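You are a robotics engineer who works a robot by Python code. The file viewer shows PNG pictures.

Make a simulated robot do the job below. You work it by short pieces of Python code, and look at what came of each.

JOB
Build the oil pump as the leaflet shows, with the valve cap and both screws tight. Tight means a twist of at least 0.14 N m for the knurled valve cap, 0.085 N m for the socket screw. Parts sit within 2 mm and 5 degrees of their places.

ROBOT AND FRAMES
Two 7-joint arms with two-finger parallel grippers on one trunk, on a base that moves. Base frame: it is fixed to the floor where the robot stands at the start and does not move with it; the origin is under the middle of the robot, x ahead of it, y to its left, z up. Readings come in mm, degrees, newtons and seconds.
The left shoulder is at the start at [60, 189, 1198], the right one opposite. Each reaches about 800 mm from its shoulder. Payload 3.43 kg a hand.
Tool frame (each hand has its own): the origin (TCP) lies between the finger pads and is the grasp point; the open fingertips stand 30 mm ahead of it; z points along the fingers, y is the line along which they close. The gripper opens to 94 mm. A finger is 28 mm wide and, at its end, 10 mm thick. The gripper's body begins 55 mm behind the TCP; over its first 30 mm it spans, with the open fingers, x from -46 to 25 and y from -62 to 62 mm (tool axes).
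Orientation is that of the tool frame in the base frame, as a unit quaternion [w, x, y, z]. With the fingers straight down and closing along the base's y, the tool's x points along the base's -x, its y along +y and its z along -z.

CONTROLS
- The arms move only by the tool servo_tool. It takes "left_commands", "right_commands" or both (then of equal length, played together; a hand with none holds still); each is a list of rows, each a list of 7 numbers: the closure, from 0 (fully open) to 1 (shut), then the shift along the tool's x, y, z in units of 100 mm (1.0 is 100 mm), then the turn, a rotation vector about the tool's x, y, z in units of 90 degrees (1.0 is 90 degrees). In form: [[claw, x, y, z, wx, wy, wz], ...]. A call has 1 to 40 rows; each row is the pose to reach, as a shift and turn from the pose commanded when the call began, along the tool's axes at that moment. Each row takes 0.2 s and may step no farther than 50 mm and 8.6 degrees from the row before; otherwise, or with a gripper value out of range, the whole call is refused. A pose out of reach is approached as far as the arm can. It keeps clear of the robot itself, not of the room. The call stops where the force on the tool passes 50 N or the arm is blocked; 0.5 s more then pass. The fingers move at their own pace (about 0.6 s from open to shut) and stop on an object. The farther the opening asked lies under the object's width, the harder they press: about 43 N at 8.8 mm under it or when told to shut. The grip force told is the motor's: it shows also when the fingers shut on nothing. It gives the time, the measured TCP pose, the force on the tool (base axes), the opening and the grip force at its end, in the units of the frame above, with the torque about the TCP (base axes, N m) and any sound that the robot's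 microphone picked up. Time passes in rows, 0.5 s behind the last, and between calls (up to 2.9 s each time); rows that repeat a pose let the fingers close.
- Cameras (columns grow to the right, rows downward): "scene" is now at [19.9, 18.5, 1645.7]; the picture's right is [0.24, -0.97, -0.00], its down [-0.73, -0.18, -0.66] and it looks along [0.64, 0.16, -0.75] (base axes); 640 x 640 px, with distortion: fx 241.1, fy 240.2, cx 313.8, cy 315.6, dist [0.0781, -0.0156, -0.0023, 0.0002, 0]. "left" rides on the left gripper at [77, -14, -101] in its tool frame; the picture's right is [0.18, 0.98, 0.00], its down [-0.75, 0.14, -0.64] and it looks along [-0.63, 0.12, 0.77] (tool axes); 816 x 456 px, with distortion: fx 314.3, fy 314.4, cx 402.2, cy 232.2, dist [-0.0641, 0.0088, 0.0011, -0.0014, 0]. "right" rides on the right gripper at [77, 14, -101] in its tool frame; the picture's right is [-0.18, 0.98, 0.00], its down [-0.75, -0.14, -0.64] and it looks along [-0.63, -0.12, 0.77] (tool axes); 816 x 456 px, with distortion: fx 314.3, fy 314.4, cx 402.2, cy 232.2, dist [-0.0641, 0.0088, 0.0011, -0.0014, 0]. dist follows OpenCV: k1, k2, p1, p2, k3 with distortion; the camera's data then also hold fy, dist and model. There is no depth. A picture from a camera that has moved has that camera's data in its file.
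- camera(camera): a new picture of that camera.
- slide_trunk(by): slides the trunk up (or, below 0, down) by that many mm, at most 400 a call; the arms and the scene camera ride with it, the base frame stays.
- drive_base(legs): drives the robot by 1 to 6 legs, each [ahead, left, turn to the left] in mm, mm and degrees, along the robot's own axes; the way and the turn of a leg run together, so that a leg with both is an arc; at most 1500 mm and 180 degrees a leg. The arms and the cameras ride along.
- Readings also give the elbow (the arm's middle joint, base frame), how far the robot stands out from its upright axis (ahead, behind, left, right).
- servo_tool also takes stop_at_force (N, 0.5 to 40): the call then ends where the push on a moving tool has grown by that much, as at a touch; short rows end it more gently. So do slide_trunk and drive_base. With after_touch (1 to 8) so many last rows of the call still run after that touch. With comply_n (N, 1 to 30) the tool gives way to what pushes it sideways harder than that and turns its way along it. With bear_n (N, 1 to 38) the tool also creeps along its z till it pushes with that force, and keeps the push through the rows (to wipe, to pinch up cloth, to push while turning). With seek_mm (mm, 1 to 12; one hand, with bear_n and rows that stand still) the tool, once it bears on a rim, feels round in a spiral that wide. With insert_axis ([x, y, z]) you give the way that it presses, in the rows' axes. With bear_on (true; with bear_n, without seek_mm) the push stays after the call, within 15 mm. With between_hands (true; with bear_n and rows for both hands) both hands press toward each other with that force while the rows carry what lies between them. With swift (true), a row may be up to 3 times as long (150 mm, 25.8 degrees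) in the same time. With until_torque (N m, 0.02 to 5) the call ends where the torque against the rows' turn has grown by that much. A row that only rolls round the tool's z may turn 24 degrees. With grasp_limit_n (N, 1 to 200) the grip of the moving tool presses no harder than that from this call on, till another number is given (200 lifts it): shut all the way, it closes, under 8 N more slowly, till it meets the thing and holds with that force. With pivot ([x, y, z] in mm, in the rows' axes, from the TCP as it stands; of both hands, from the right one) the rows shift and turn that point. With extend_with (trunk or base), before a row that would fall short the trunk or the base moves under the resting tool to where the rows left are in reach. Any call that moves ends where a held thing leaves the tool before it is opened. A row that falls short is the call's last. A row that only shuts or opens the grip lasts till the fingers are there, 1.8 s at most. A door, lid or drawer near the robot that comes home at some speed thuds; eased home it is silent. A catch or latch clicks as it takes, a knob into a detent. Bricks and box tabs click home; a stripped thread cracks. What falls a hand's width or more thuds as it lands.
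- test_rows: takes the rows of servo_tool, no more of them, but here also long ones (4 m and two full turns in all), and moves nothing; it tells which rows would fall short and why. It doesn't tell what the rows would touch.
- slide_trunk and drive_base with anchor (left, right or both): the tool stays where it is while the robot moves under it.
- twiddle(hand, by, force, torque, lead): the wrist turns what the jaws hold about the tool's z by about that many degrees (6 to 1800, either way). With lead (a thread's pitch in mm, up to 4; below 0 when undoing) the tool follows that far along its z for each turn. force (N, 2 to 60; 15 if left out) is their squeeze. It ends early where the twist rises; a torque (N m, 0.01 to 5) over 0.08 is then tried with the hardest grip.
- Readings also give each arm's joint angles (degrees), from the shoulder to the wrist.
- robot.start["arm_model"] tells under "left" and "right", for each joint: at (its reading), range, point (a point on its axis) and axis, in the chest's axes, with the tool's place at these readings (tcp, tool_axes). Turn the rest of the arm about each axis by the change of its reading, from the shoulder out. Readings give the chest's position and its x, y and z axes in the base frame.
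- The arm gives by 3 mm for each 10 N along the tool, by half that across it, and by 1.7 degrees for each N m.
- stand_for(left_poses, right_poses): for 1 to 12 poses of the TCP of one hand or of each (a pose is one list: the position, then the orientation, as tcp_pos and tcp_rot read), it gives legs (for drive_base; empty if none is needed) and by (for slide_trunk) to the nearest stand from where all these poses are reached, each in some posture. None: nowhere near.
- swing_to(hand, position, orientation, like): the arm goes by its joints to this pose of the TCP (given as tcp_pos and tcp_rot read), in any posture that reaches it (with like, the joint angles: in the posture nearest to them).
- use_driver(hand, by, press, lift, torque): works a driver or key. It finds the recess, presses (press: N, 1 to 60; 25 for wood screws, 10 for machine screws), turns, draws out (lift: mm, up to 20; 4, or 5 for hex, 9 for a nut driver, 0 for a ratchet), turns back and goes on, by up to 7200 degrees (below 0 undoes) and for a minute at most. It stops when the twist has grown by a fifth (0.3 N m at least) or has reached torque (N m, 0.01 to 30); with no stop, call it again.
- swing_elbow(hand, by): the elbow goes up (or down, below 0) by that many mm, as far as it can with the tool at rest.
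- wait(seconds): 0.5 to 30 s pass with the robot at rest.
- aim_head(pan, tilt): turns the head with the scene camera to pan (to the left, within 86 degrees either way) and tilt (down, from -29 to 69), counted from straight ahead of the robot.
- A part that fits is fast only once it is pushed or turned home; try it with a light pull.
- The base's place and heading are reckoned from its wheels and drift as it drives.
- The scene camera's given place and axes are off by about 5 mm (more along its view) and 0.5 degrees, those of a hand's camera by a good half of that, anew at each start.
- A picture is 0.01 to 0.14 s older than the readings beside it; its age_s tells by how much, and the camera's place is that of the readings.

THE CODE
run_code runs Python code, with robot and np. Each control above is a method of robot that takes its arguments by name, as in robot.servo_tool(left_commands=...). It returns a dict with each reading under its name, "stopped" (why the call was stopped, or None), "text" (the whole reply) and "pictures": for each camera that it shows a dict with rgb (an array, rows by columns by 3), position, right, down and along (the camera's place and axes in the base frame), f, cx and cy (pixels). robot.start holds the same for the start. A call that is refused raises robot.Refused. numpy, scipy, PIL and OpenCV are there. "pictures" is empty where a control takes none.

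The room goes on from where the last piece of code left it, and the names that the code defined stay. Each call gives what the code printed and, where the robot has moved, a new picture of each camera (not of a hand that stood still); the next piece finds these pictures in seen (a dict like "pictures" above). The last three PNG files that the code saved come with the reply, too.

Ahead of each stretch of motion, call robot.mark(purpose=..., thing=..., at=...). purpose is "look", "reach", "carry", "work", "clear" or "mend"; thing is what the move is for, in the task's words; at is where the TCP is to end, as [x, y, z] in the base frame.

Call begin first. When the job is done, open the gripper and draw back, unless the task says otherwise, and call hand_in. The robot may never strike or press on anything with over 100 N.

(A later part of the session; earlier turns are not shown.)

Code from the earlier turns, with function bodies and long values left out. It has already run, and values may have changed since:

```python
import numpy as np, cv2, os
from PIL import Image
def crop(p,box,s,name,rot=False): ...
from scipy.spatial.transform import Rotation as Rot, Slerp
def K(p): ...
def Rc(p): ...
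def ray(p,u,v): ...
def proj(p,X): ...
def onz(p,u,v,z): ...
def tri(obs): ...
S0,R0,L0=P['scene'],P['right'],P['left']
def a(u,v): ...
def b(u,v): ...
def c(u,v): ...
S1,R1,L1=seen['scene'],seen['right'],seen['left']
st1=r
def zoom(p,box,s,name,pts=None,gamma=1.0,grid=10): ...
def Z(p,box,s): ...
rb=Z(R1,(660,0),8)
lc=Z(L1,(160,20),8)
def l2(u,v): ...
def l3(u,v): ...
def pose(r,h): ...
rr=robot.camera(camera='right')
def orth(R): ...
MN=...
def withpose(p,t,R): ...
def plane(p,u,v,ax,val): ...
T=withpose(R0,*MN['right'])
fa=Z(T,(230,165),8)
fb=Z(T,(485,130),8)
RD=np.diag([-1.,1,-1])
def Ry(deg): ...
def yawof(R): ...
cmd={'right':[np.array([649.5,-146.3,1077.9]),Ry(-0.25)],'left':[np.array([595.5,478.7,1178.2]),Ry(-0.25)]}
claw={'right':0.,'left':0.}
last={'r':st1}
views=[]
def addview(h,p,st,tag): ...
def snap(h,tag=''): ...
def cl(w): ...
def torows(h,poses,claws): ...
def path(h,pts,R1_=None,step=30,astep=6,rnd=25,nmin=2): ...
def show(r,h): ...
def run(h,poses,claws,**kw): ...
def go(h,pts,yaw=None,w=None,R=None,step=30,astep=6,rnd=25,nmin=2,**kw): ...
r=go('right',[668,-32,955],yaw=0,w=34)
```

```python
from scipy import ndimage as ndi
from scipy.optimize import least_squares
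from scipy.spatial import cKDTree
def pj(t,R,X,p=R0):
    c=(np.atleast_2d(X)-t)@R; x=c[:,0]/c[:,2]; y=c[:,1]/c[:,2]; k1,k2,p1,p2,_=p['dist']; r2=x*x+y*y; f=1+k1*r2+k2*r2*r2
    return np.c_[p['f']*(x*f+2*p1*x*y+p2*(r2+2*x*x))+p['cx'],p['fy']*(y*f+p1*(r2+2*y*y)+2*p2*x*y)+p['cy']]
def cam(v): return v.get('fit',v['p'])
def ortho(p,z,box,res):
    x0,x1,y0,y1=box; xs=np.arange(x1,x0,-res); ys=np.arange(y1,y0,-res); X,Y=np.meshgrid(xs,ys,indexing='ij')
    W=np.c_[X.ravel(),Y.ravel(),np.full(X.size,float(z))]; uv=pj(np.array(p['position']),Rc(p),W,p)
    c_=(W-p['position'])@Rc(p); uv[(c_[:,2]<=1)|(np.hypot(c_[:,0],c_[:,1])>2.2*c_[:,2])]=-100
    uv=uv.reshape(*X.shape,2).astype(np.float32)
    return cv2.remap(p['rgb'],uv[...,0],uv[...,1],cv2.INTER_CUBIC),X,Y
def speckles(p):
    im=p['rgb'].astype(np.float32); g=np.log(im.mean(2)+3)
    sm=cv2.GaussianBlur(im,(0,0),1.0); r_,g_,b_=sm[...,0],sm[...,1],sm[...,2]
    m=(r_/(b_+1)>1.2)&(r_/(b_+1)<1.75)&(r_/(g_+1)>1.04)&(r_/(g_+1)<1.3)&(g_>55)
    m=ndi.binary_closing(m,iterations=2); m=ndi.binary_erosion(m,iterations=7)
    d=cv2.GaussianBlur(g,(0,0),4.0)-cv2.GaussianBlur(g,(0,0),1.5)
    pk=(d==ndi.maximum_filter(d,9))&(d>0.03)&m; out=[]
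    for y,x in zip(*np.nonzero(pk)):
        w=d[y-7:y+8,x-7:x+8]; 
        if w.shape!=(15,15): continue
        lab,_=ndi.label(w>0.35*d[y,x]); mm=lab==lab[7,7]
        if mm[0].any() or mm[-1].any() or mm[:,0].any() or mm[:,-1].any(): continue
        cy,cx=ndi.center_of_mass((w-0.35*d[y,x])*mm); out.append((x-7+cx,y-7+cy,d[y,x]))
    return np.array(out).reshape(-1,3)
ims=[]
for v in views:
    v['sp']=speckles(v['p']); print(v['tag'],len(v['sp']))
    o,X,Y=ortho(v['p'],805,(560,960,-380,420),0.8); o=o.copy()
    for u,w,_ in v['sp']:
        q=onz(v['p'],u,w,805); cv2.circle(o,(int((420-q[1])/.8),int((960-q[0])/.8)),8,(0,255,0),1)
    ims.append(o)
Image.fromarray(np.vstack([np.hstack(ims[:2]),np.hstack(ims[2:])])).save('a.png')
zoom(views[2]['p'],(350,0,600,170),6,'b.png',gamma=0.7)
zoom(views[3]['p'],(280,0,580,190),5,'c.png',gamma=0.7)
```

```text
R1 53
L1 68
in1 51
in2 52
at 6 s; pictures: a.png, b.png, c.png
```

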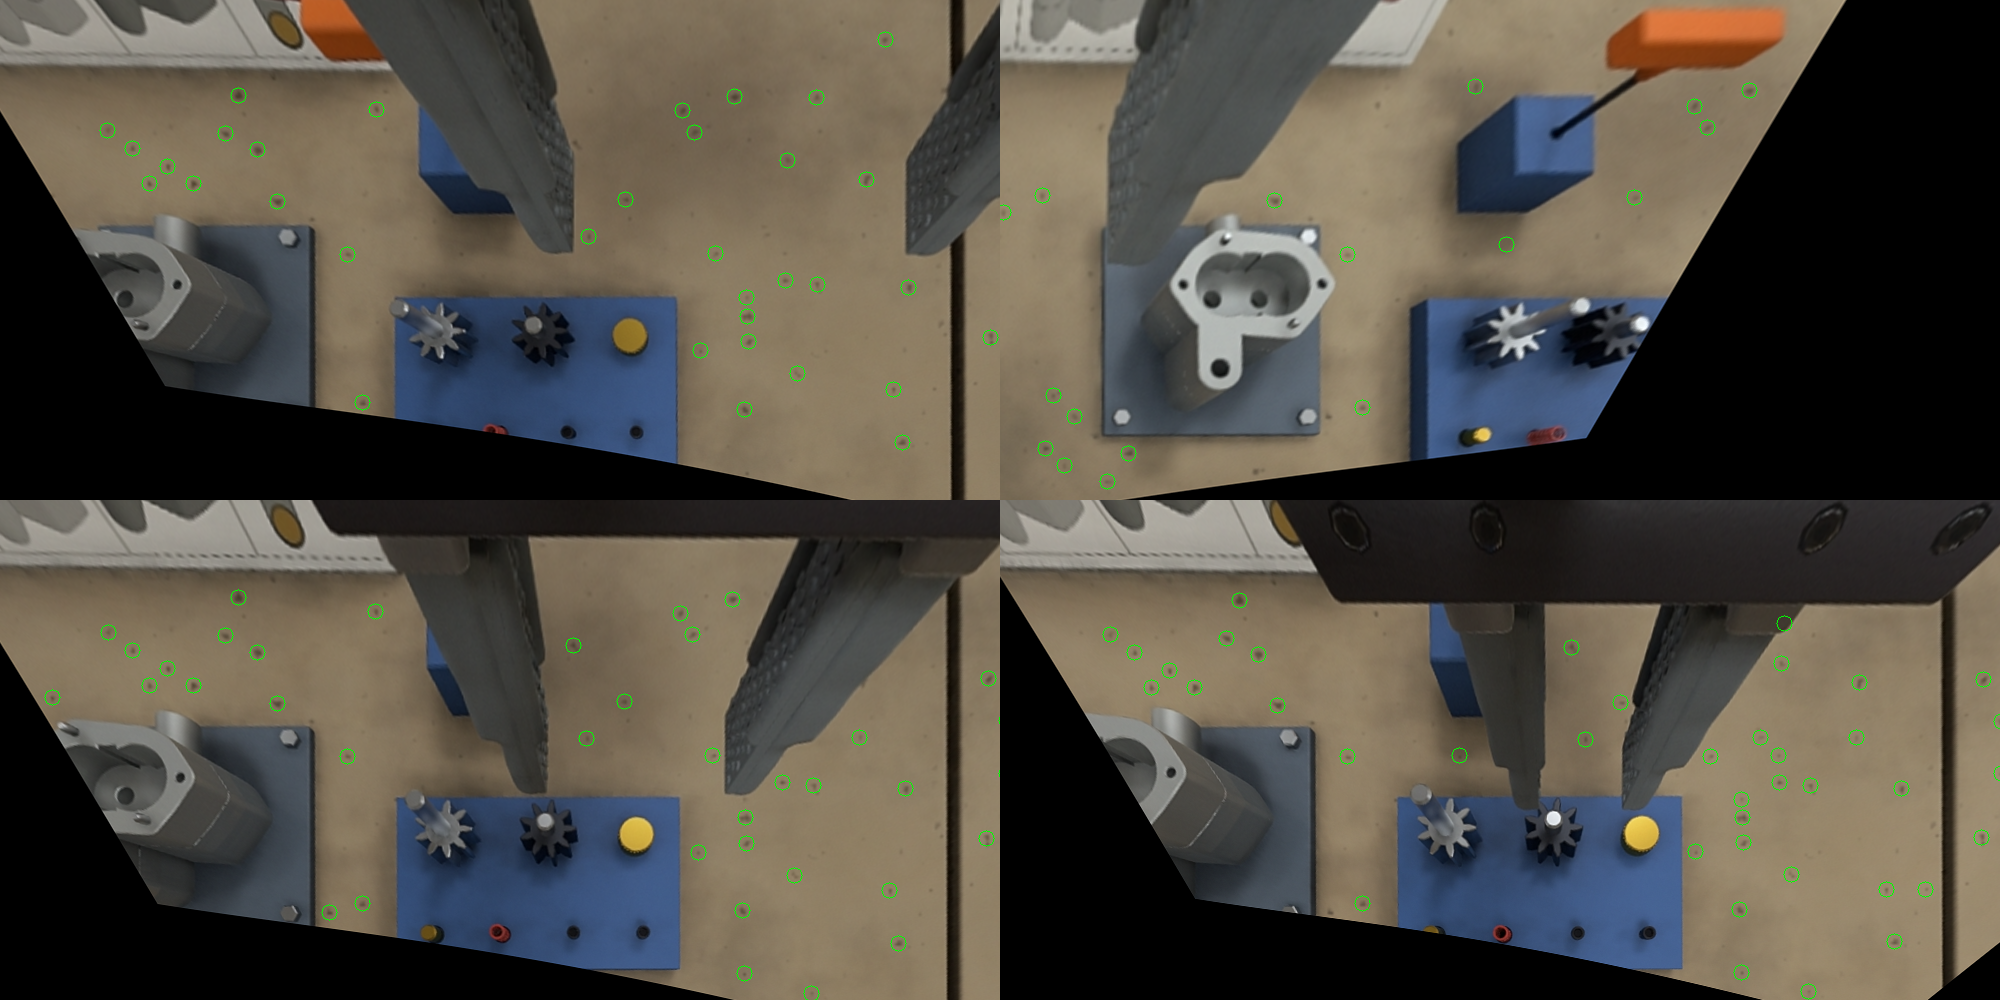

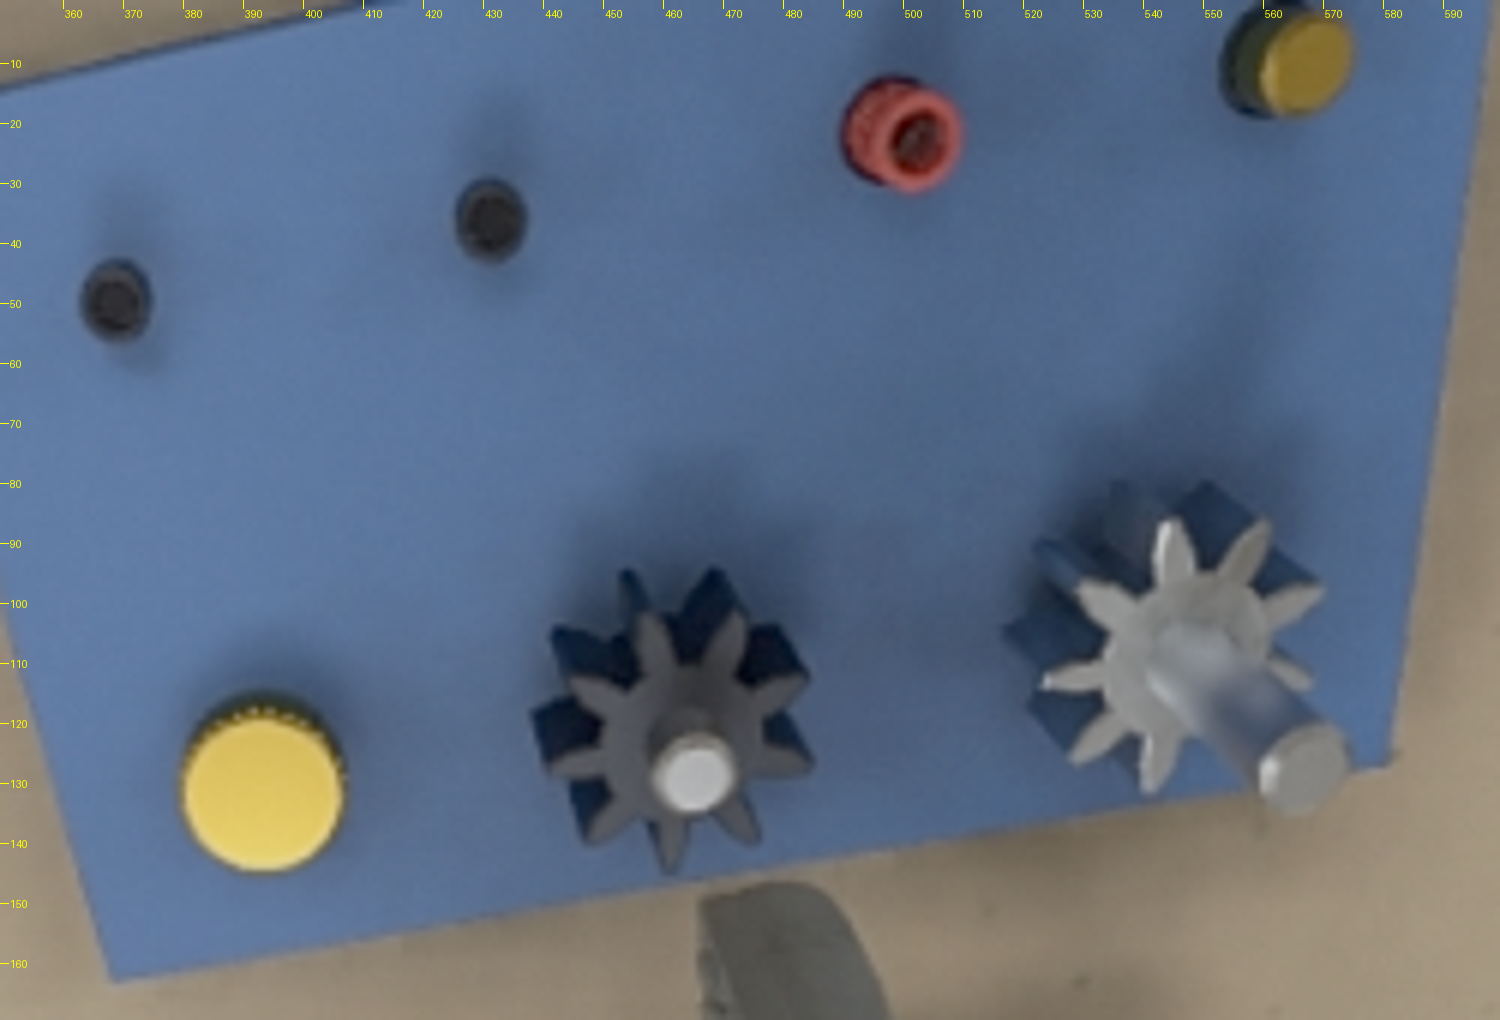

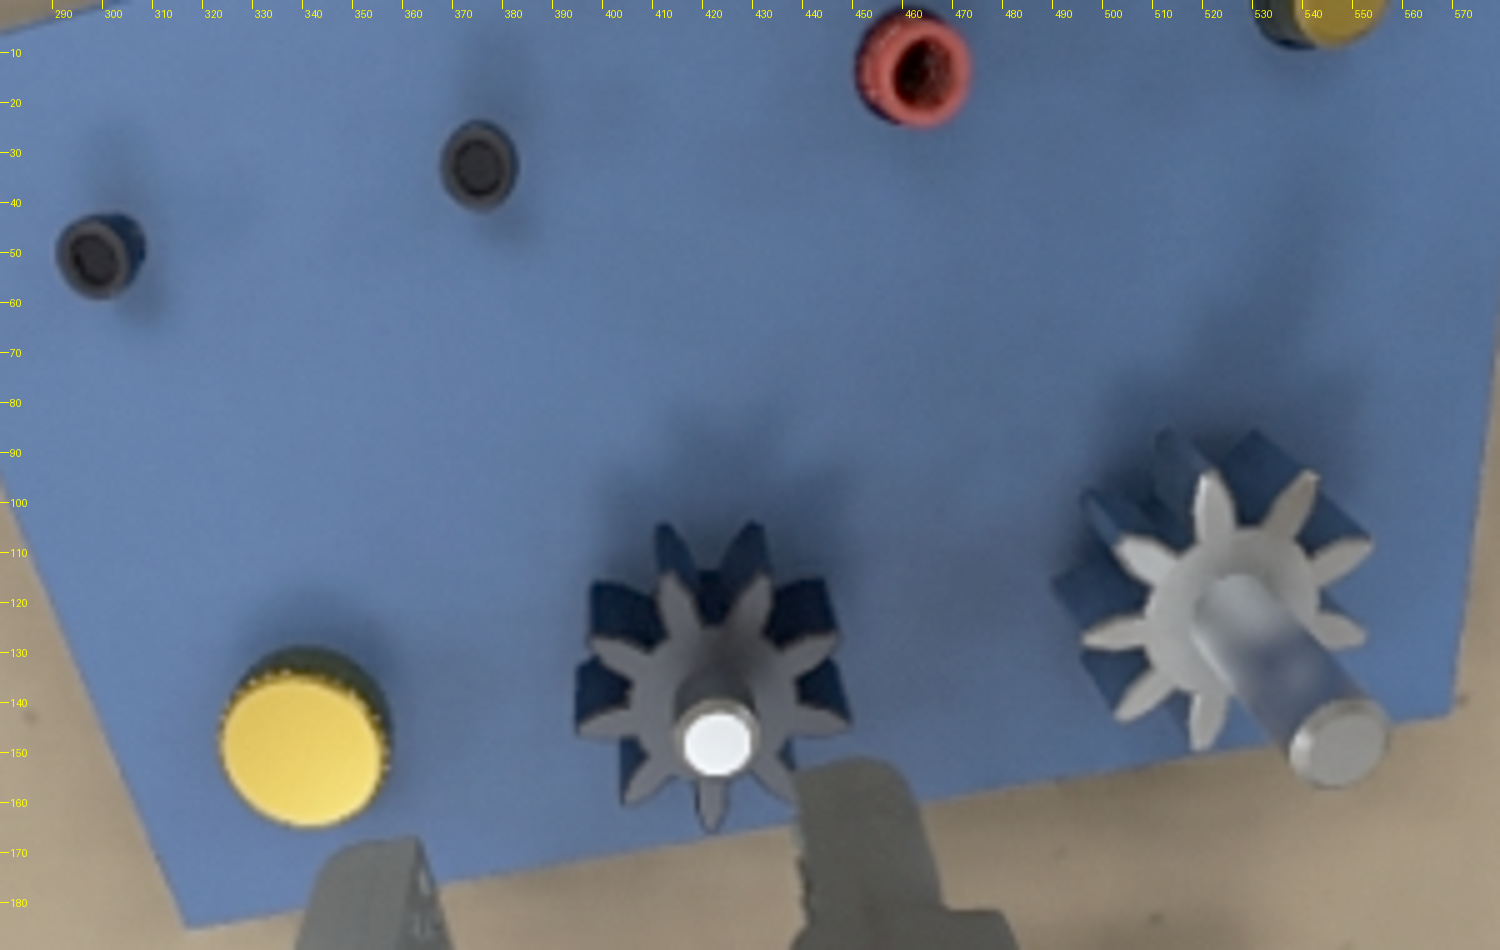

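```python
zoom(views[2]['p'],(310,135,500,235),8,'a.png',gamma=0.7)
zoom(views[3]['p'],(330,140,480,240),8,'b.png',gamma=0.7)
zoom(views[2]['p'],(630,0,816,175),7,'c.png')
```

```text
at 6 s; pictures: a.png, b.png, c.png
```

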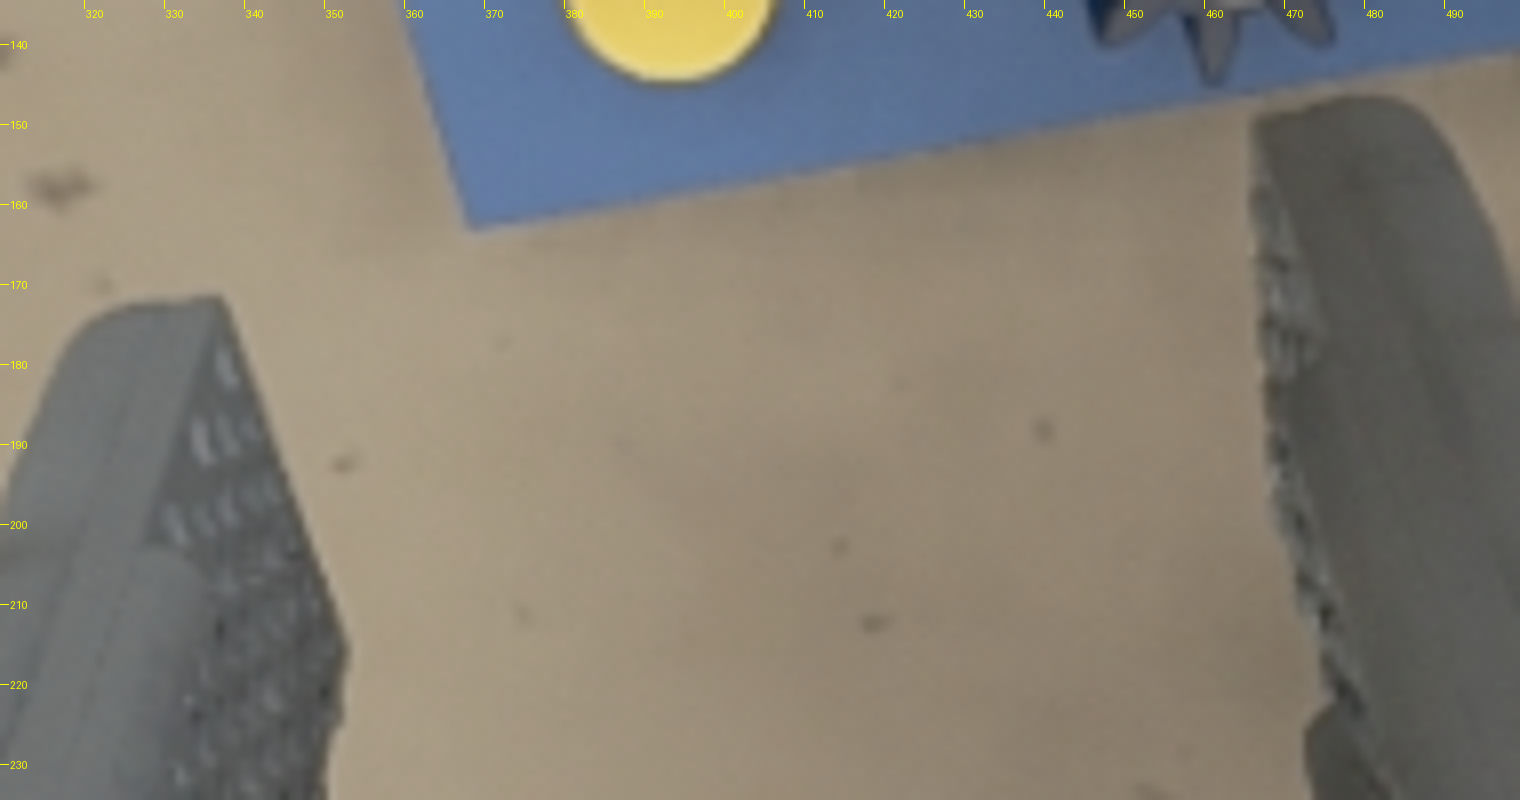

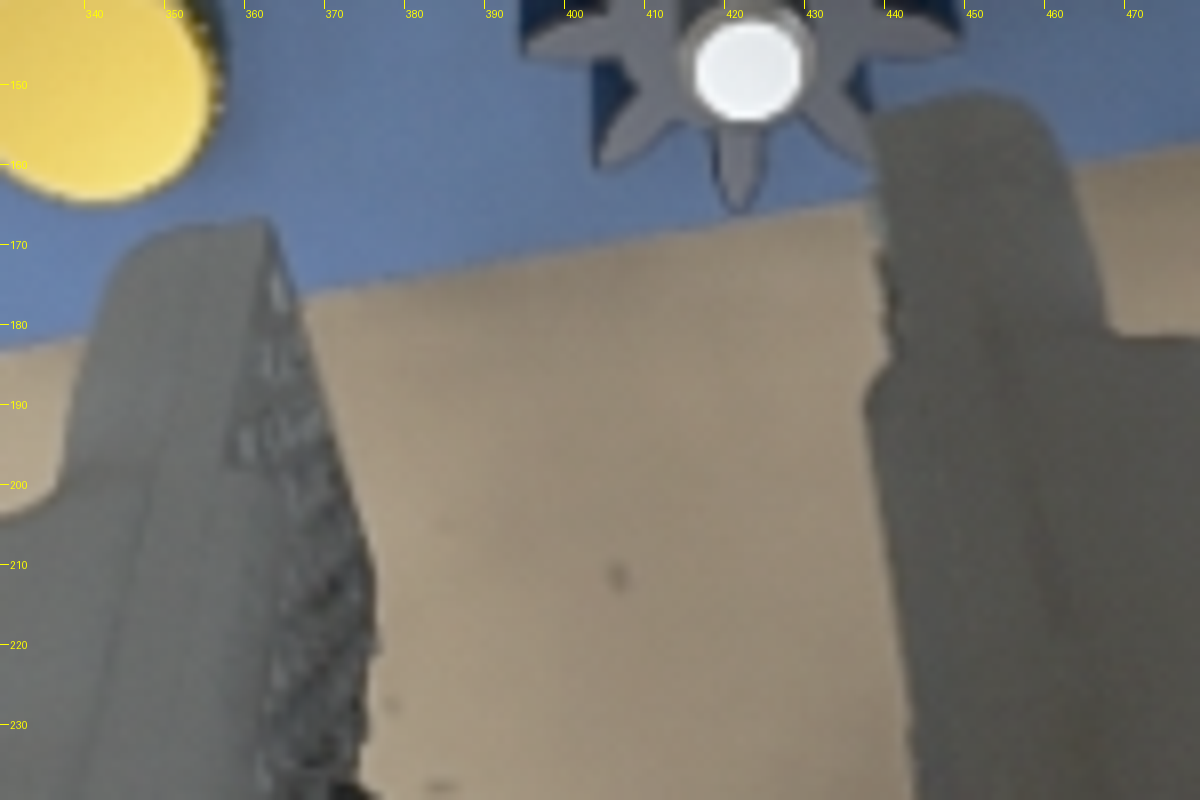

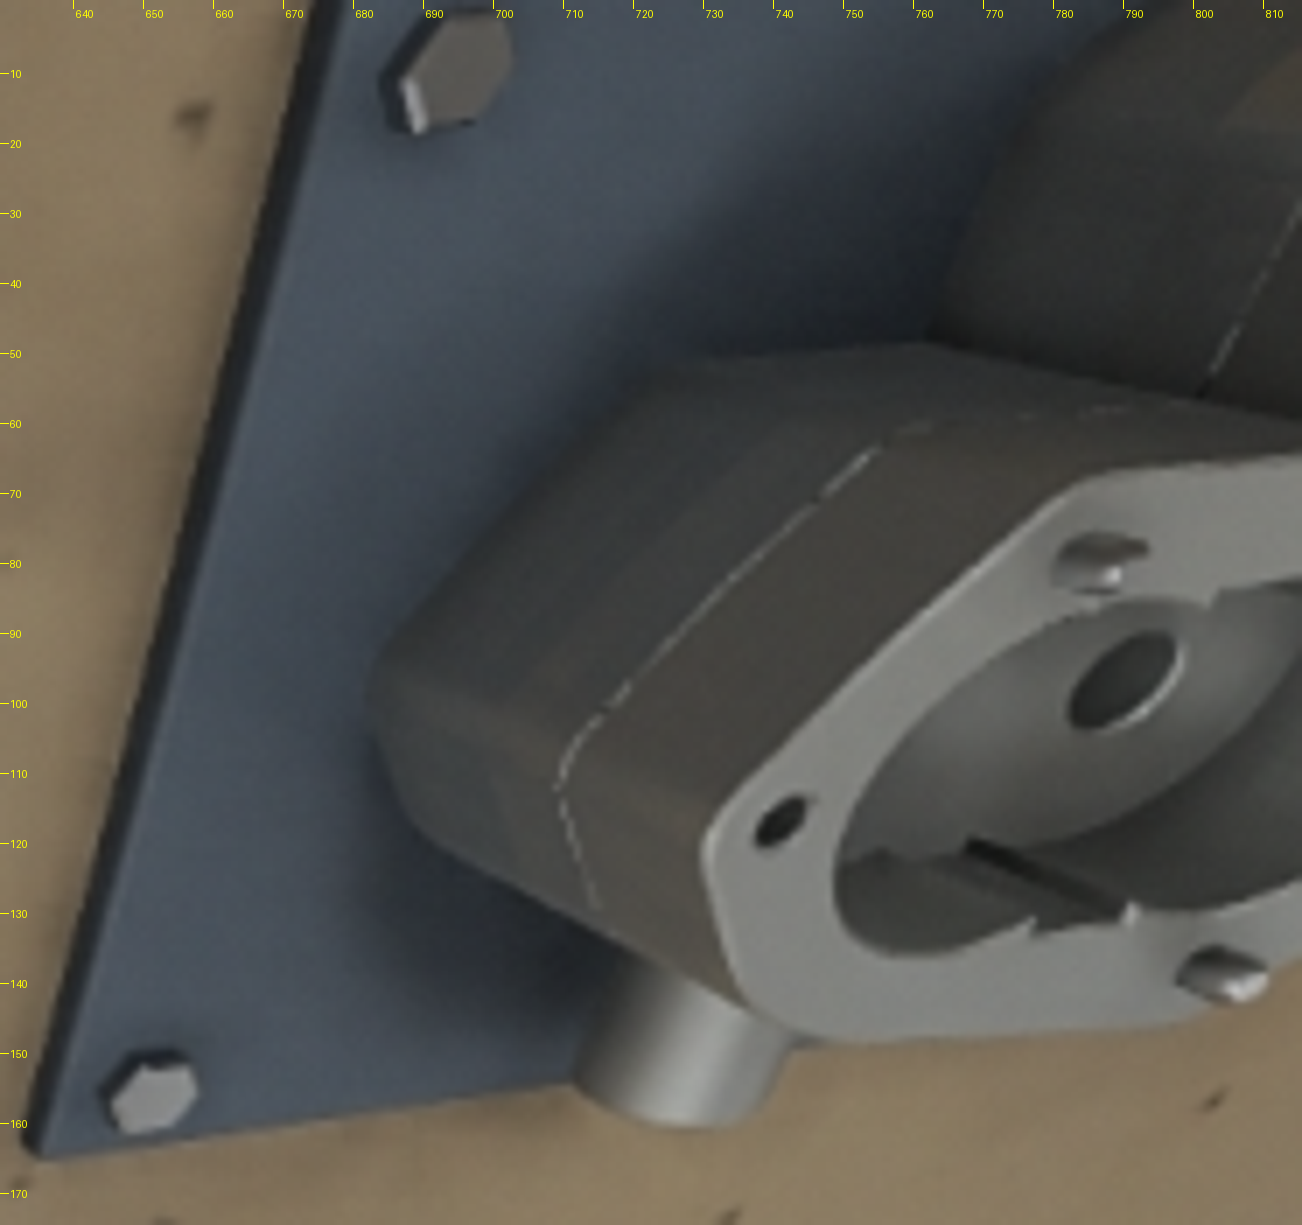

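```python
from scipy.sparse import lil_matrix
OBS=[]; FING=[]
def zz(box,s,x,y): return (box[0]+x/s-.5,box[1]+y/s-.5)
def ob(i,box,s,**kw):
    for n,xy in kw.items():
        OBS[:]=[o for o in OBS if not(o[0]==i and o[1]==n)]; OBS.append((i,n)+zz(box,s,*xy))
def fg(i,box,s,lst):
    for sx,sy,x,y in lst: FING.append((i,sx,sy)+zz(box,s,x,y))
fg(0,(230,165),8,[(1,-1,596,101),(-1,-1,746,438)]); fg(0,(485,130),8,[(1,1,151,107),(-1,1,143,522)])
fg(1,(475,165),8,[(1,1,279,96),(-1,1,111,461)]); fg(1,(220,125),8,[(1,-1,614,133),(-1,-1,624,553)])
fg(2,(310,135),8,[(1,-1,222,294),(-1,-1,350,645),(1,1,1250,117)]); fg(3,(330,140),8,[(1,-1,269,216),(-1,-1,378,575),(1,1,868,111)])
ob(0,(430,0),6,idler=(606,555),shaft=(1158,536),cap=(202,581)); ob(0,(660,0),8,holeR=(853,665),boreL=(1186,539),boltFR=(184,995))
ob(1,(160,20),8,holeR=(198,760),boreL=(649,764),boltFR=(296,951),boltNR=(124,158))
OBS.append((1,'shaft')+l2(1060,543)[1:]); OBS.append((1,'idler')+l2(1211,601)[1:])
ob(2,(350,0),6,idler=(695,777),shaft=(1305,772),cap=(262,792),trayFR=(113,983),s1=(491,221),s2=(115,301),spring=(917,140),plunger=(1306,65)); ob(2,(630,0),7,holeR=(781,821),boreL=(1127,683),boltFR=(153,1097),boltNR=(458,70))
ob(3,(280,0),5,idler=(717,744),shaft=(1339,746),cap=(305,751),trayFR=(187,931),s1=(479,166),s2=(94,259),spring=(922,73))
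ob(0,(430,0),6,trayFR=(32,770),s1=(463,67),s2=(137,131))
LM=np.zeros((0,2)); ZT=[802.]
MOUNT={h:np.zeros(6) for h in MN}; FP=np.array([13.5,0.,30.]); PT={}
def mount(h,m=None):
    m=MOUNT[h] if m is None else m; t,R=MN[h]; return t+R@m[:3],R@Rot.from_rotvec(np.radians(m[3:])).as_matrix()
def prior(v):
    if 'pr' not in v:
        tm,Rm=MN[v['h']]; R2=Rc(v['p'])@Rm.T; Rr=orth(v['R']+R2); t2=v['p']['position']-Rr@tm
        v['pr']=((v['t']+t2)/2,Rr)
    return v['pr']
def vtcp(v,d=None):
    d=v.get('d',np.zeros(6)) if d is None else d; t,R=prior(v); return t+d[:3],Rot.from_rotvec(np.radians(d[3:])).as_matrix()@R
def vcam(v,d=None,m=None):
    t,R=vtcp(v,d); tm,Rm=mount(v['h'],m); return t+R@tm,R@Rm
def cam(v): return withpose(v['p'],*vcam(v))
def associate(tol):
    global LM
    cl_=[]
    for v in views:
        if 'sp' not in v: v['sp']=speckles(v['p'])
        p=cam(v)
        for u,w,s in v['sp']:
            q=onz(p,u,w,ZT[0])[:2]
            if not(490<q[0]<1000 and -330<q[1]<850): continue
            if cl_:
                dd=np.linalg.norm(np.array([c_['m'] for c_ in cl_])-q,axis=1); j=dd.argmin()
            if cl_ and dd[j]<tol:
                if all(o[0]!=v['i'] for o in cl_[j]['o']):
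                    c_=cl_[j]; c_['o'].append((v['i'],u,w)); c_['m']=c_['m']+(q-c_['m'])/len(c_['o'])
            else: cl_.append(dict(m=q,o=[(v['i'],u,w)]))
    return [c_ for c_ in cl_ if len(c_['o'])>1]
def BA(tol=3,verbose=True):
    global LM,FP
    C=associate(tol); names=sorted({o[1] for o in OBS if sum(x[1]==o[1] for x in OBS)>1}); nv=len(views); nl=len(C)
    P0=[tri([(cam(views[o[0]]),o[2],o[3]) for o in OBS if o[1]==n])[0] for n in names]
    x0=np.r_[MOUNT['right'],MOUNT['left'],FP,ZT[0],np.concatenate([v.get('d',np.zeros(6)) for v in views]),np.concatenate([c_['m'] for c_ in C]),np.ravel(P0)]
    iv=16; il=iv+6*nv; ip=il+2*nl; mo={'right':0,'left':6}
    per=[]
    for v in views:
        A=[(j,o[1],o[2]) for j,c_ in enumerate(C) for o in c_['o'] if o[0]==v['i']]+[(nl+names.index(o[1]),o[2],o[3]) for o in OBS if o[0]==v['i'] and o[1] in names]
        A=np.array(A).reshape(-1,3); per.append((A[:,0].astype(int),A[:,1:]))
    def rob(e,c=2.): return e/np.sqrt(np.sqrt(1+(e*e).sum(1,keepdims=True)/c**2))
    def f(x,sp=None):
        W=np.vstack([np.c_[x[il:ip].reshape(-1,2),np.full(nl,x[15])],x[ip:].reshape(-1,3)]); out=[]
        def add(r,cols):
            out.append(np.ravel(r))
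            if sp is not None: sp.extend(cols())
        for h in mo: add(x[mo[h]:mo[h]+6]/[2,2,5,.3,.3,.3],lambda:[[mo[h]+k] for k in range(6)])
        add((x[12:15]-[13.7,0,30])/[.7,.5,.3],lambda:[[12],[13],[14]])
        for v,(J,uv) in zip(views,per):
            k=iv+6*v['i']; m=mo[v['h']]; add(x[k:k+6]/np.array([.45,.45,.45,.12,.12,.12]),lambda:[[k+q] for q in range(6)])
            if len(J):
                t,R=vcam(v,x[k:k+6],x[m:m+6]); e=pj(t,R,W[J])-uv; v['e']=e
                add(rob(e/0.3),lambda:[list(range(k,k+6))+list(range(m,m+6))+([15,il+2*j,il+2*j+1] if j<nl else [ip+3*(j-nl)+q for q in range(3)]) for j in J for _ in (0,1)])
        ms={h:mount(h,x[mo[h]:mo[h]+6]) for h in mo}; fe=[]
        for i,sx,sy,u,w in FING:
            v=views[i]; m=mo[v['h']]; e=pj(*ms[v['h']],np.array([sx*x[12],sy*(v['w']/2+x[13]),x[14]]))[0]-[u,w]; fe.append(e)
            add(e/([.3,.3] if sx>0 else [.3,.8]),lambda:[list(range(m,m+6))+[12,13,14]]*2)
        f.fe=np.array(fe)
        return np.concatenate(out)
    sp=[]; r0=f(x0,sp); Sm=lil_matrix((len(r0),len(x0)),dtype=int)
    for i,c_ in enumerate(sp): Sm[i,c_]=1
    from scipy.optimize._numdiff import approx_derivative,group_columns
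    g=group_columns(Sm); x=x0.copy(); cost=(r0**2).sum(); lam=1e-6
    for it in range(25):
        r_=f(x); Jm=approx_derivative(f,x,method='2-point',abs_step=1e-4,f0=r_,sparsity=(Sm,g)); H=(Jm.T@Jm).toarray(); dx=-np.linalg.solve(H+lam*np.eye(len(x)),Jm.T@r_)
        for al in (1,.5,.25,.1):
            c2=(f(x+al*dx)**2).sum()
            if c2<cost: break
        if c2>=cost: break
        x=x+al*dx; done=cost-c2<0.02; cost=c2
        if done: break
    f(x); sd=np.sqrt(np.diag(np.linalg.inv(H+lam*np.eye(len(x)))))
    MOUNT['right'],MOUNT['left'],FP,ZT[0]=x[:6],x[6:12],x[12:15],x[15]; LM=x[il:ip].reshape(-1,2)
    for v in views: v['d']=x[iv+6*v['i']:iv+6*v['i']+6]
    for j,n in enumerate(names): PT[n]=x[ip+3*j:ip+3*j+3]
    if verbose:
        print('cost',round(cost),'n',len(r0)-len(x),'lm',nl,'table',ZT[0].round(2),sd[15].round(2),'FP',FP,'fing rms',f.fe.std(0))
        print('mR',MOUNT['right'],sd[:6]); print('mL',MOUNT['left'],sd[6:12])
        for v in views[-6:]: print(v['i'],v['tag'],'d',v['d'],'tcp',vtcp(v)[0],'-cmd',vtcp(v)[0]-v['cmd'][0],Rot.from_matrix(vtcp(v)[1]@v['cmd'][1].T).as_rotvec(degrees=True),'n',len(per[v['i']][0]),'med e %.2f'%np.median(np.linalg.norm(v['e'],axis=1)) if 'e' in v else '')
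        for j,n in enumerate(names): print(n,PT[n],sd[ip+3*j:ip+3*j+3])
BA(7,False); BA(3)
```

```text
cost 56 n 196 lm 37 table 798.4 0.88 FP [13.53  0.59 29.95] fing rms [0.16 0.67]
mR [-0.93 -0.69 -3.27 -0.05 -0.02  0.03] [0.27 0.38 0.6  0.12 0.09 0.06]
mL [-0.97 -2.17  6.13  0.02  0.23  0.26] [0.33 0.42 0.51 0.15 0.11 0.08]
0 R1 d [-0.19 -0.19 -0.11 -0.01 -0.    0.01] tcp [ 649.22 -146.74 1077.59] -cmd [-0.28 -0.44 -0.31] [-0.01  0.23 -0.03] n 41 med e 0.09
1 L1 d [ 0.12  0.06 -0.05  0.    0.01  0.12] tcp [ 595.5   478.62 1178.07] -cmd [-0.   -0.08 -0.13] [ 0.05  0.21 -0.05] n 15 med e 0.12
2 in1 d [ 0.28  0.42 -0.03  0.01  0.01  0.02] tcp [ 648.76  -70.17 1014.83] -cmd [-1.24 -0.17 -0.17] [ 0.02  0.22 -0.26] n 44 med e 0.08
3 in2 d [-0.2  -0.28  0.19  0.   -0.02 -0.05] tcp [666.12 -31.89 955.2 ] -cmd [-1.88  0.11  0.2 ] [-0.09  0.43 -0.3 ] n 38 med e 0.05
boltFR [765.4  185.9  810.85] [0.79 0.46 0.91]
boltNR [626.29 185.54 810.78] [0.66 0.45 0.89]
boreL [703.14 275.02 844.36] [0.73 0.48 0.85]
cap [682.58 -86.96 826.58] [0.69 0.4  1.3 ]
holeR [703.3  210.87 867.77] [0.66 0.43 0.8 ]
idler [682.08 -22.05 852.05] [0.59 0.31 0.87]
s1 [609.02 -40.02 828.68] [0.54 0.32 1.32]
s2 [609.   -91.84 829.84] [0.53 0.38 1.2 ]
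shaft [681.74  52.79 883.33] [0.55 0.32 0.78]
spring [608.76  15.63 832.89] [0.64 0.64 3.08]
trayFR [ 716.28 -121.7   815.78] [0.79 0.51 1.33]
at 6 s; pictures: none, as the robot has not moved
```

```python
def gearfit(obs,c0,z0,fixz=False,r0=20.):
    def f(x):
        out=[]
        for p,uvs in obs:
            a_=np.radians(x[4]+40*np.arange(9)); Q=pj(p['position'],Rc(p),np.c_[x[0]+x[3]*np.cos(a_),x[1]+x[3]*np.sin(a_),np.full(9,x[2])])
            for uv in uvs:
                e=Q-uv; out.append(e[np.argmin((e*e).sum(1))])
        return np.r_[np.ravel(out),(x[2]-z0)*(100 if fixz else 0.01)]
    best=min((least_squares(f,[c0[0],c0[1],z0,r0,ph]) for ph in (-15,-5,5,15)),key=lambda s:s.cost)
    return best.x,np.std(best.fun)
def U(box,s,l): return [zz(box,s,*q) for q in l]
gi=gearfit([(cam(views[3]),U((280,0),5,[(668,573),(765,573),(838,633),(850,723),(711,830),(624,803),(582,730),(592,640)])),(cam(views[2]),U((350,0),6,[(643,612),(740,612),(806,677),(812,765),(757,842),(669,872),(589,840),(552,768),(570,680)])),(cam(views[0]),U((430,0),6,[(570,420),(648,421),(698,475),(693,554),(638,626),(561,652),(494,625),(469,555),(495,475)]))],PT['idler'],840)
gd=gearfit([(cam(views[3]),U((280,0),5,[(1208,473),(1315,472),(1370,541),(1365,637),(1200,749),(1118,718),(1084,639),(1117,541)])),(cam(views[2]),U((350,0),6,[(1169,520),(1268,522),(1322,591),(1312,681),(1150,791),(1072,762),(1043,682),(1081,585)])),(cam(views[1]),[l2(*q)[1:] for q in [(893,520),(931,518),(879,554),(1011,628),(983,644),(940,633),(1009,589)]])],PT['shaft'],840)
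print(gi,gd)
p=cam(views[1])
for n,o in dict(holeL=(776,841),valve=(573,457),dN=(288,609),dF=(629,985)).items(): print(n,onz(p,*zz((160,20),8,*o),PT['holeR'][2]))
print('boreR',onz(p,*zz((160,20),8,449,735),PT['boreL'][2]))
```

```text
(array([682.18, -21.75, 838.64,  20.41,  30.39]), np.float64(0.3043056413523461)) (array([681.61,  52.91, 839.43,  20.73,  30.21]), np.float64(0.3149741297549771))
holeL [703.02 304.87 867.77]
valve [646.05 279.57 867.77]
dN [676.15 230.93 867.77]
dF [733.16 276.97 867.77]
boreR [703.04 241.1  844.36]
at 6 s; pictures: none, as the robot has not moved
```

```python
def locate(v,extra=(),verbose=True):
    if 'sp' not in v: v['sp']=speckles(v['p'])
    v['d']=np.zeros(6); tr=cKDTree(LM)
    for tol in (4,1.5):
        p=cam(v); W=[];uv=[]
        for u,w,s in v['sp']:
            d,j=tr.query(onz(p,u,w,ZT[0])[:2])
            if d<tol: W.append(np.r_[LM[j],ZT[0]]); uv.append((u,w))
        for o in OBS:
            if o[0]==v['i'] and o[1] in PT: W.append(PT[o[1]]); uv.append(o[2:])
        if not W: break
        W=np.array(W);uv=np.array(uv)
        s=least_squares(lambda d:np.r_[d/np.array([.45,.45,.45,.12,.12,.12]),((pj(*vcam(v,d),W)-uv)/.2).ravel()],v['d'],loss='soft_l1',f_scale=2); v['d']=s.x
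    t,R=vtcp(v)
    if verbose: print(' view',v['i'],v['tag'],'n',len(W),'d',v['d'],'tcp',t,'-cmd',t-v['cmd'][0],'tilt',Rot.from_matrix(R@Ry(yawof(R)).T).as_rotvec(degrees=True)[:2],'yaw %.2f'%yawof(R))
    return t,R
def here(h,tag=''):
    v=snap(h,tag); t,R=locate(v); return v,t,R
def tipof(t,R,z=24): return t+R@np.array([0,0,z])
tilt=Rot.from_rotvec(np.radians([0.09,-0.45,0])).as_matrix()
r=go('right',[683.5,-22,893],R=tilt@Ry(0),w=34)
v,t,R=here('right','in3'); print(tipof(t,R))
```

```text
t=7.1 right pos [681.4 -23.7 894.6] d [-2.1 -1.7  1.6] drot [ 0.03  0.34 -0.34] yaw -0.3 F [-0.3, -0.4, 0.2] M [-0.01, -0.04, -0.01] w 34.2 gf 0.0 stop: None
   > right joints allow a turn about the tool's z of: [180.0, -160.0]
 view 4 in3 n 23 d [ 0.84  0.22 -0.41  0.    0.17  0.05] tcp [682.8  -23.08 893.8 ] -cmd [-0.7  -1.08  0.8 ] tilt [ 0.1  -0.01] yaw -0.30
[682.81 -23.03 869.8 ]
at 7 s; pictures: scene, right
```

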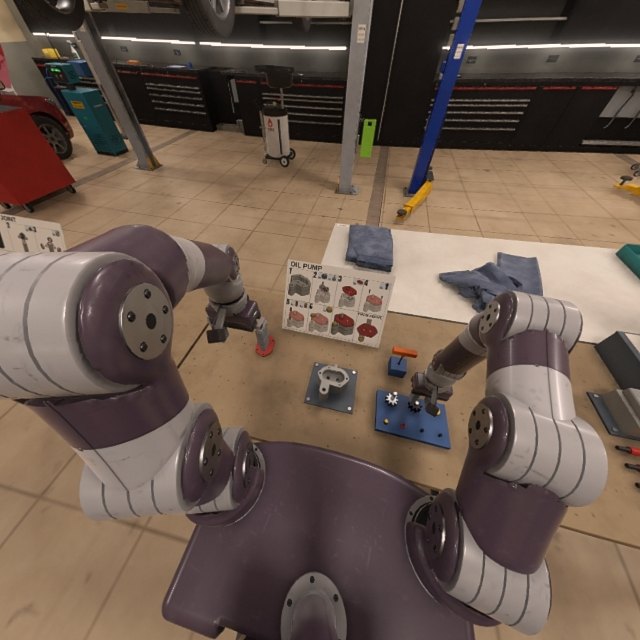

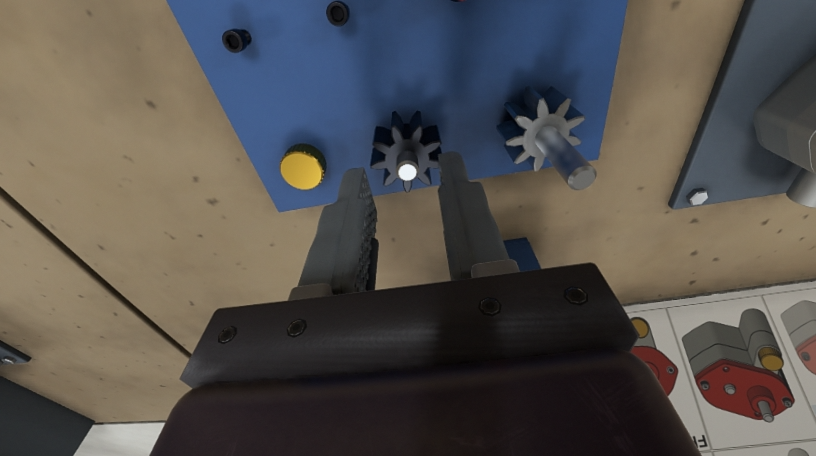

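```python
def delta(h,d,**kw): return go(h,cmd[h][0]+np.array(d,float),**kw)
def grip(h,w,n=1,**kw): return run(h,[(cmd[h][0],cmd[h][1])]*n,[cl(w)]*n,**kw)
r=delta('right',[-0.7,1.1,-23.0],w=24,step=12)
v,t,R=here('right','atidler'); print(tipof(t,R))
if np.linalg.norm(tipof(t,R)[:2]-PT['idler'][:2])<1.3 and abs(r['right_ft_force'][2])<3:
    r=grip('right',0); v,t,R=here('right','gripidler')
zoom(views[4]['p'],(210,0,620,220),3.5,'a.png',gamma=0.7)
zoom(v['p'],(340,120,470,230),8,'b.png',gamma=0.7)
```

```text
t=8.2 right pos [680.4 -21.2 871.7] d [-2.4 -0.3  1.7] drot [0.02 0.56 0.12] yaw 0.1 F [0.0, 0.0, -0.1] M [-0.02, -0.01, 0.03] w 23.7 gf 0.0 stop: None
   > right joints allow a turn about the tool's z of: [180.0, -160.0]
 view 5 atidler n 20 d [ 0.38  0.24 -0.21 -0.   -0.05  0.1 ] tcp [681.31 -21.51 871.76] -cmd [-1.49 -0.61  1.76] tilt [ 0.09 -0.01] yaw 0.21
[681.31 -21.47 847.76]
t=8.7 right pos [682.2 -23.  872.4] d [-0.6 -2.1  2.4] drot [ 0.14 -0.01  0.12] yaw 0.1 F [-0.7, -0.7, -0.9] M [-0.02, 0.03, 0.02] w 10.9 gf 42.8 stop: None
   > right joints allow a turn about the tool's z of: [180.0, -160.0]
 view 6 gripidler n 20 d [ 0.3   0.43 -0.43 -0.03  0.03  0.11] tcp [681.9  -21.93 871.54] -cmd [-0.9  -1.03  1.54] tilt [ 0.2  -0.41] yaw 0.24
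at 9 s; pictures: scene, right, a.png, b.png
```

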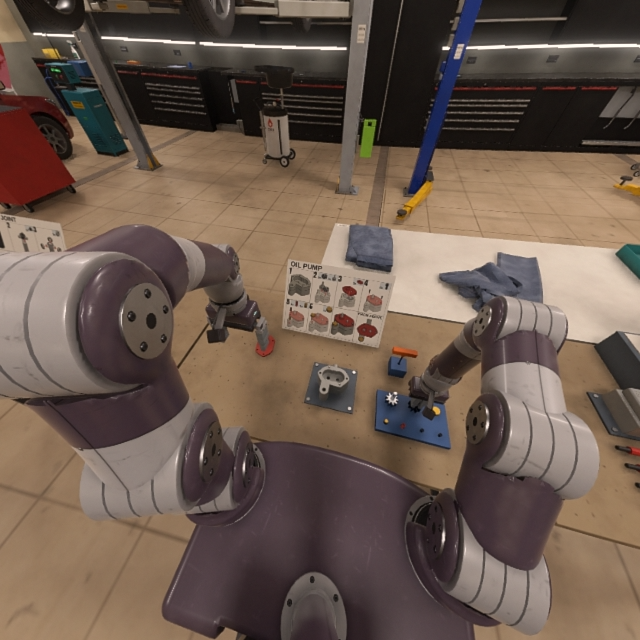

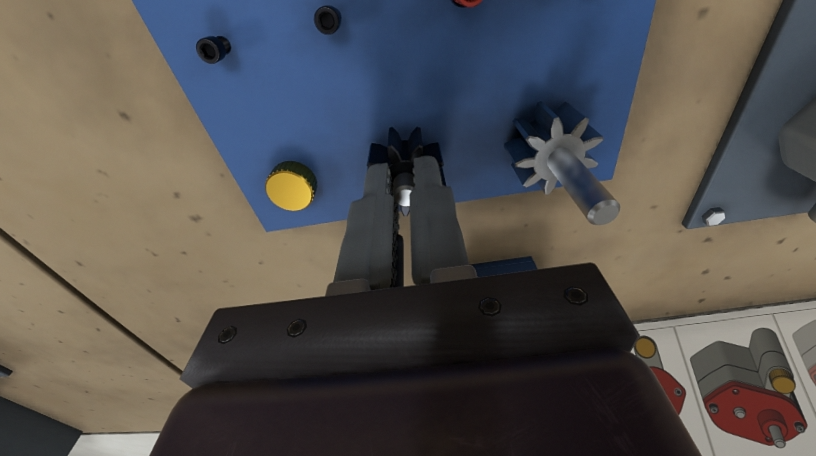

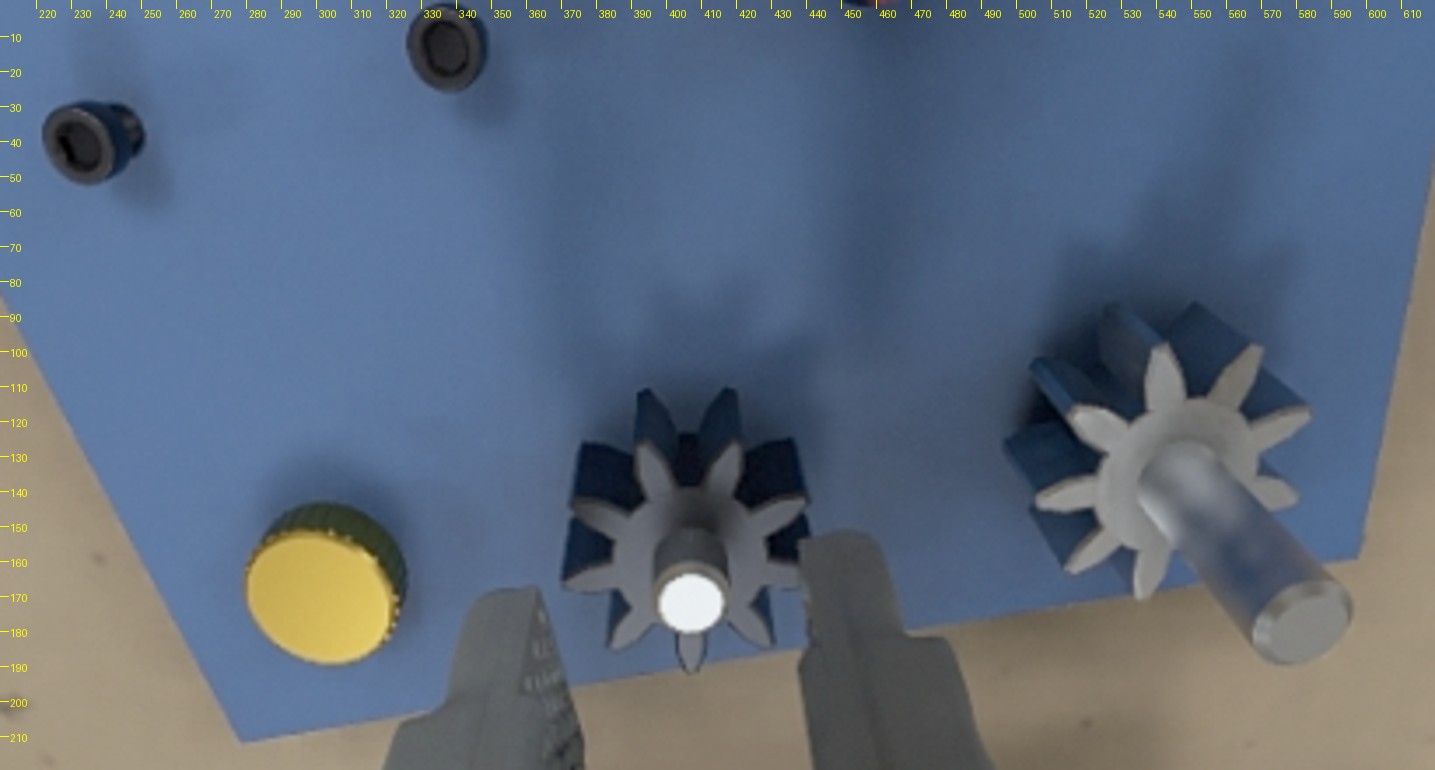

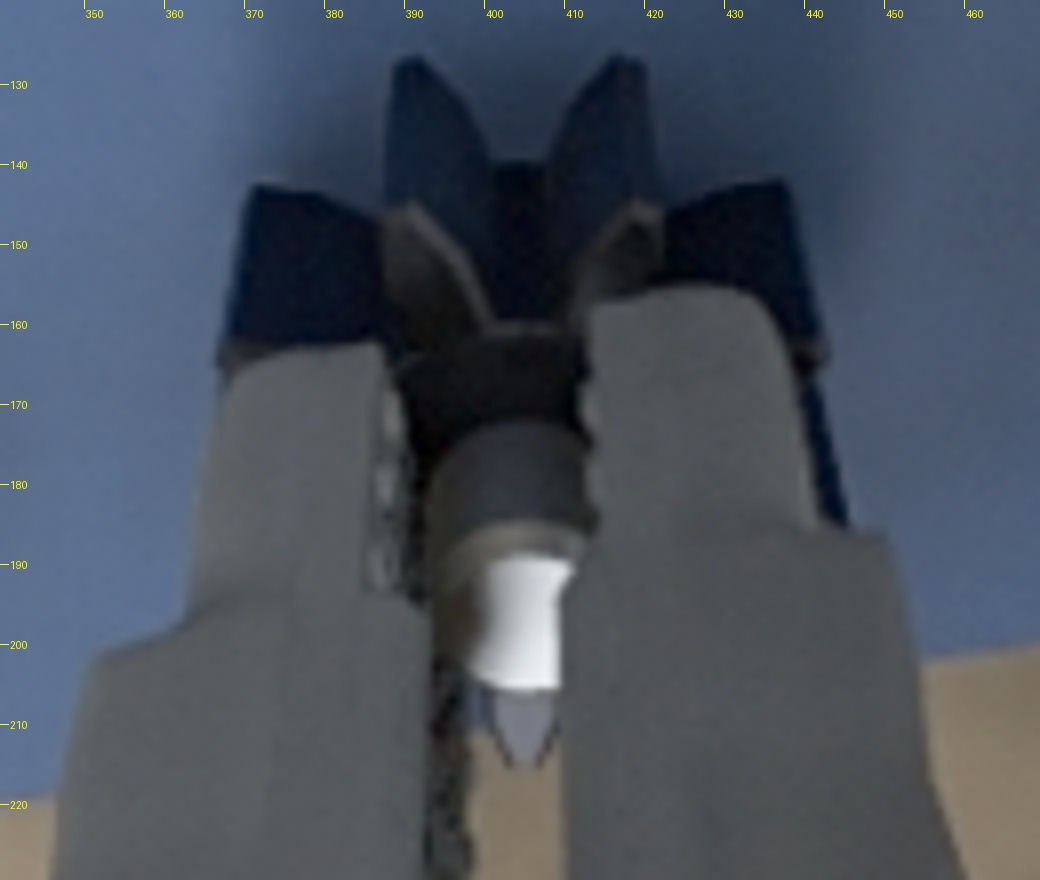

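```python
ob(4,(210,0),3.5,idler=(691,603),shaft=(1303,623),cap=(321,600),trayFR=(243,744),s1=(447,48),s2=(80,145))
fg(6,(340,120),8,[(1,-1,382,341),(1,1,589,306)])
gv=v
robot.mark(purpose="carry",thing="idler gear",at=[703,241,900])
c0=cmd['right'][0]
ps=path('right',[c0+[0,0,108],[690,150,980]],tilt@Ry(0),step=28,rnd=35)
ps=[(c0+[0,0,3],cmd['right'][1])]+ps
r=run('right',ps,[1.]*len(ps))
v,t,R=here('right','carry1')
Image.fromarray(v['p']['rgb']).save('a.png')
if r['stopped'] is None:
    r=go('right',[[700,225,975],[704,241.5,952]],R=Rot.from_rotvec(np.radians([0,-0.3,0])).as_matrix()@Ry(0),step=25)
    v,t,R=here('right','overR')
```

```text
t=12.1 right pos [688.3 149.4 980.8] d [-1.7 -0.6  0.8] drot [ 0.14 -0.01  0.  ] yaw -0.0 F [1.0, -0.2, -1.6] M [0.0, -0.04, 0.0] w 10.9 gf 43.1 stop: None
   > right joints allow a turn about the tool's z of: [150.0, -190.0]
 view 7 carry1 n 28 d [ 0.32  0.28 -0.79 -0.04  0.09  0.14] tcp [689.01 149.75 979.92] -cmd [-0.99 -0.25 -0.08] tilt [ 0.16 -0.4 ] yaw 0.22
t=13.7 right pos [702.8 242.7 952.7] d [-1.2  1.2  0.7] drot [-0.23 -0.04 -0.  ] yaw 0.0 F [-0.5, 0.2, -1.6] M [-0.02, 0.0, 0.0] w 10.9 gf 43.1 stop: None
   > right joints allow a turn about the tool's z of: [140.0, -200.0]
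 view 8 overR n 18 d [ 0.11 -0.1  -0.84 -0.04  0.15  0.09] tcp [702.73 242.16 951.68] -cmd [-1.27  0.66 -0.32] tilt [-0.19 -0.15] yaw 0.16
at 14 s; pictures: scene, right, a.png
```

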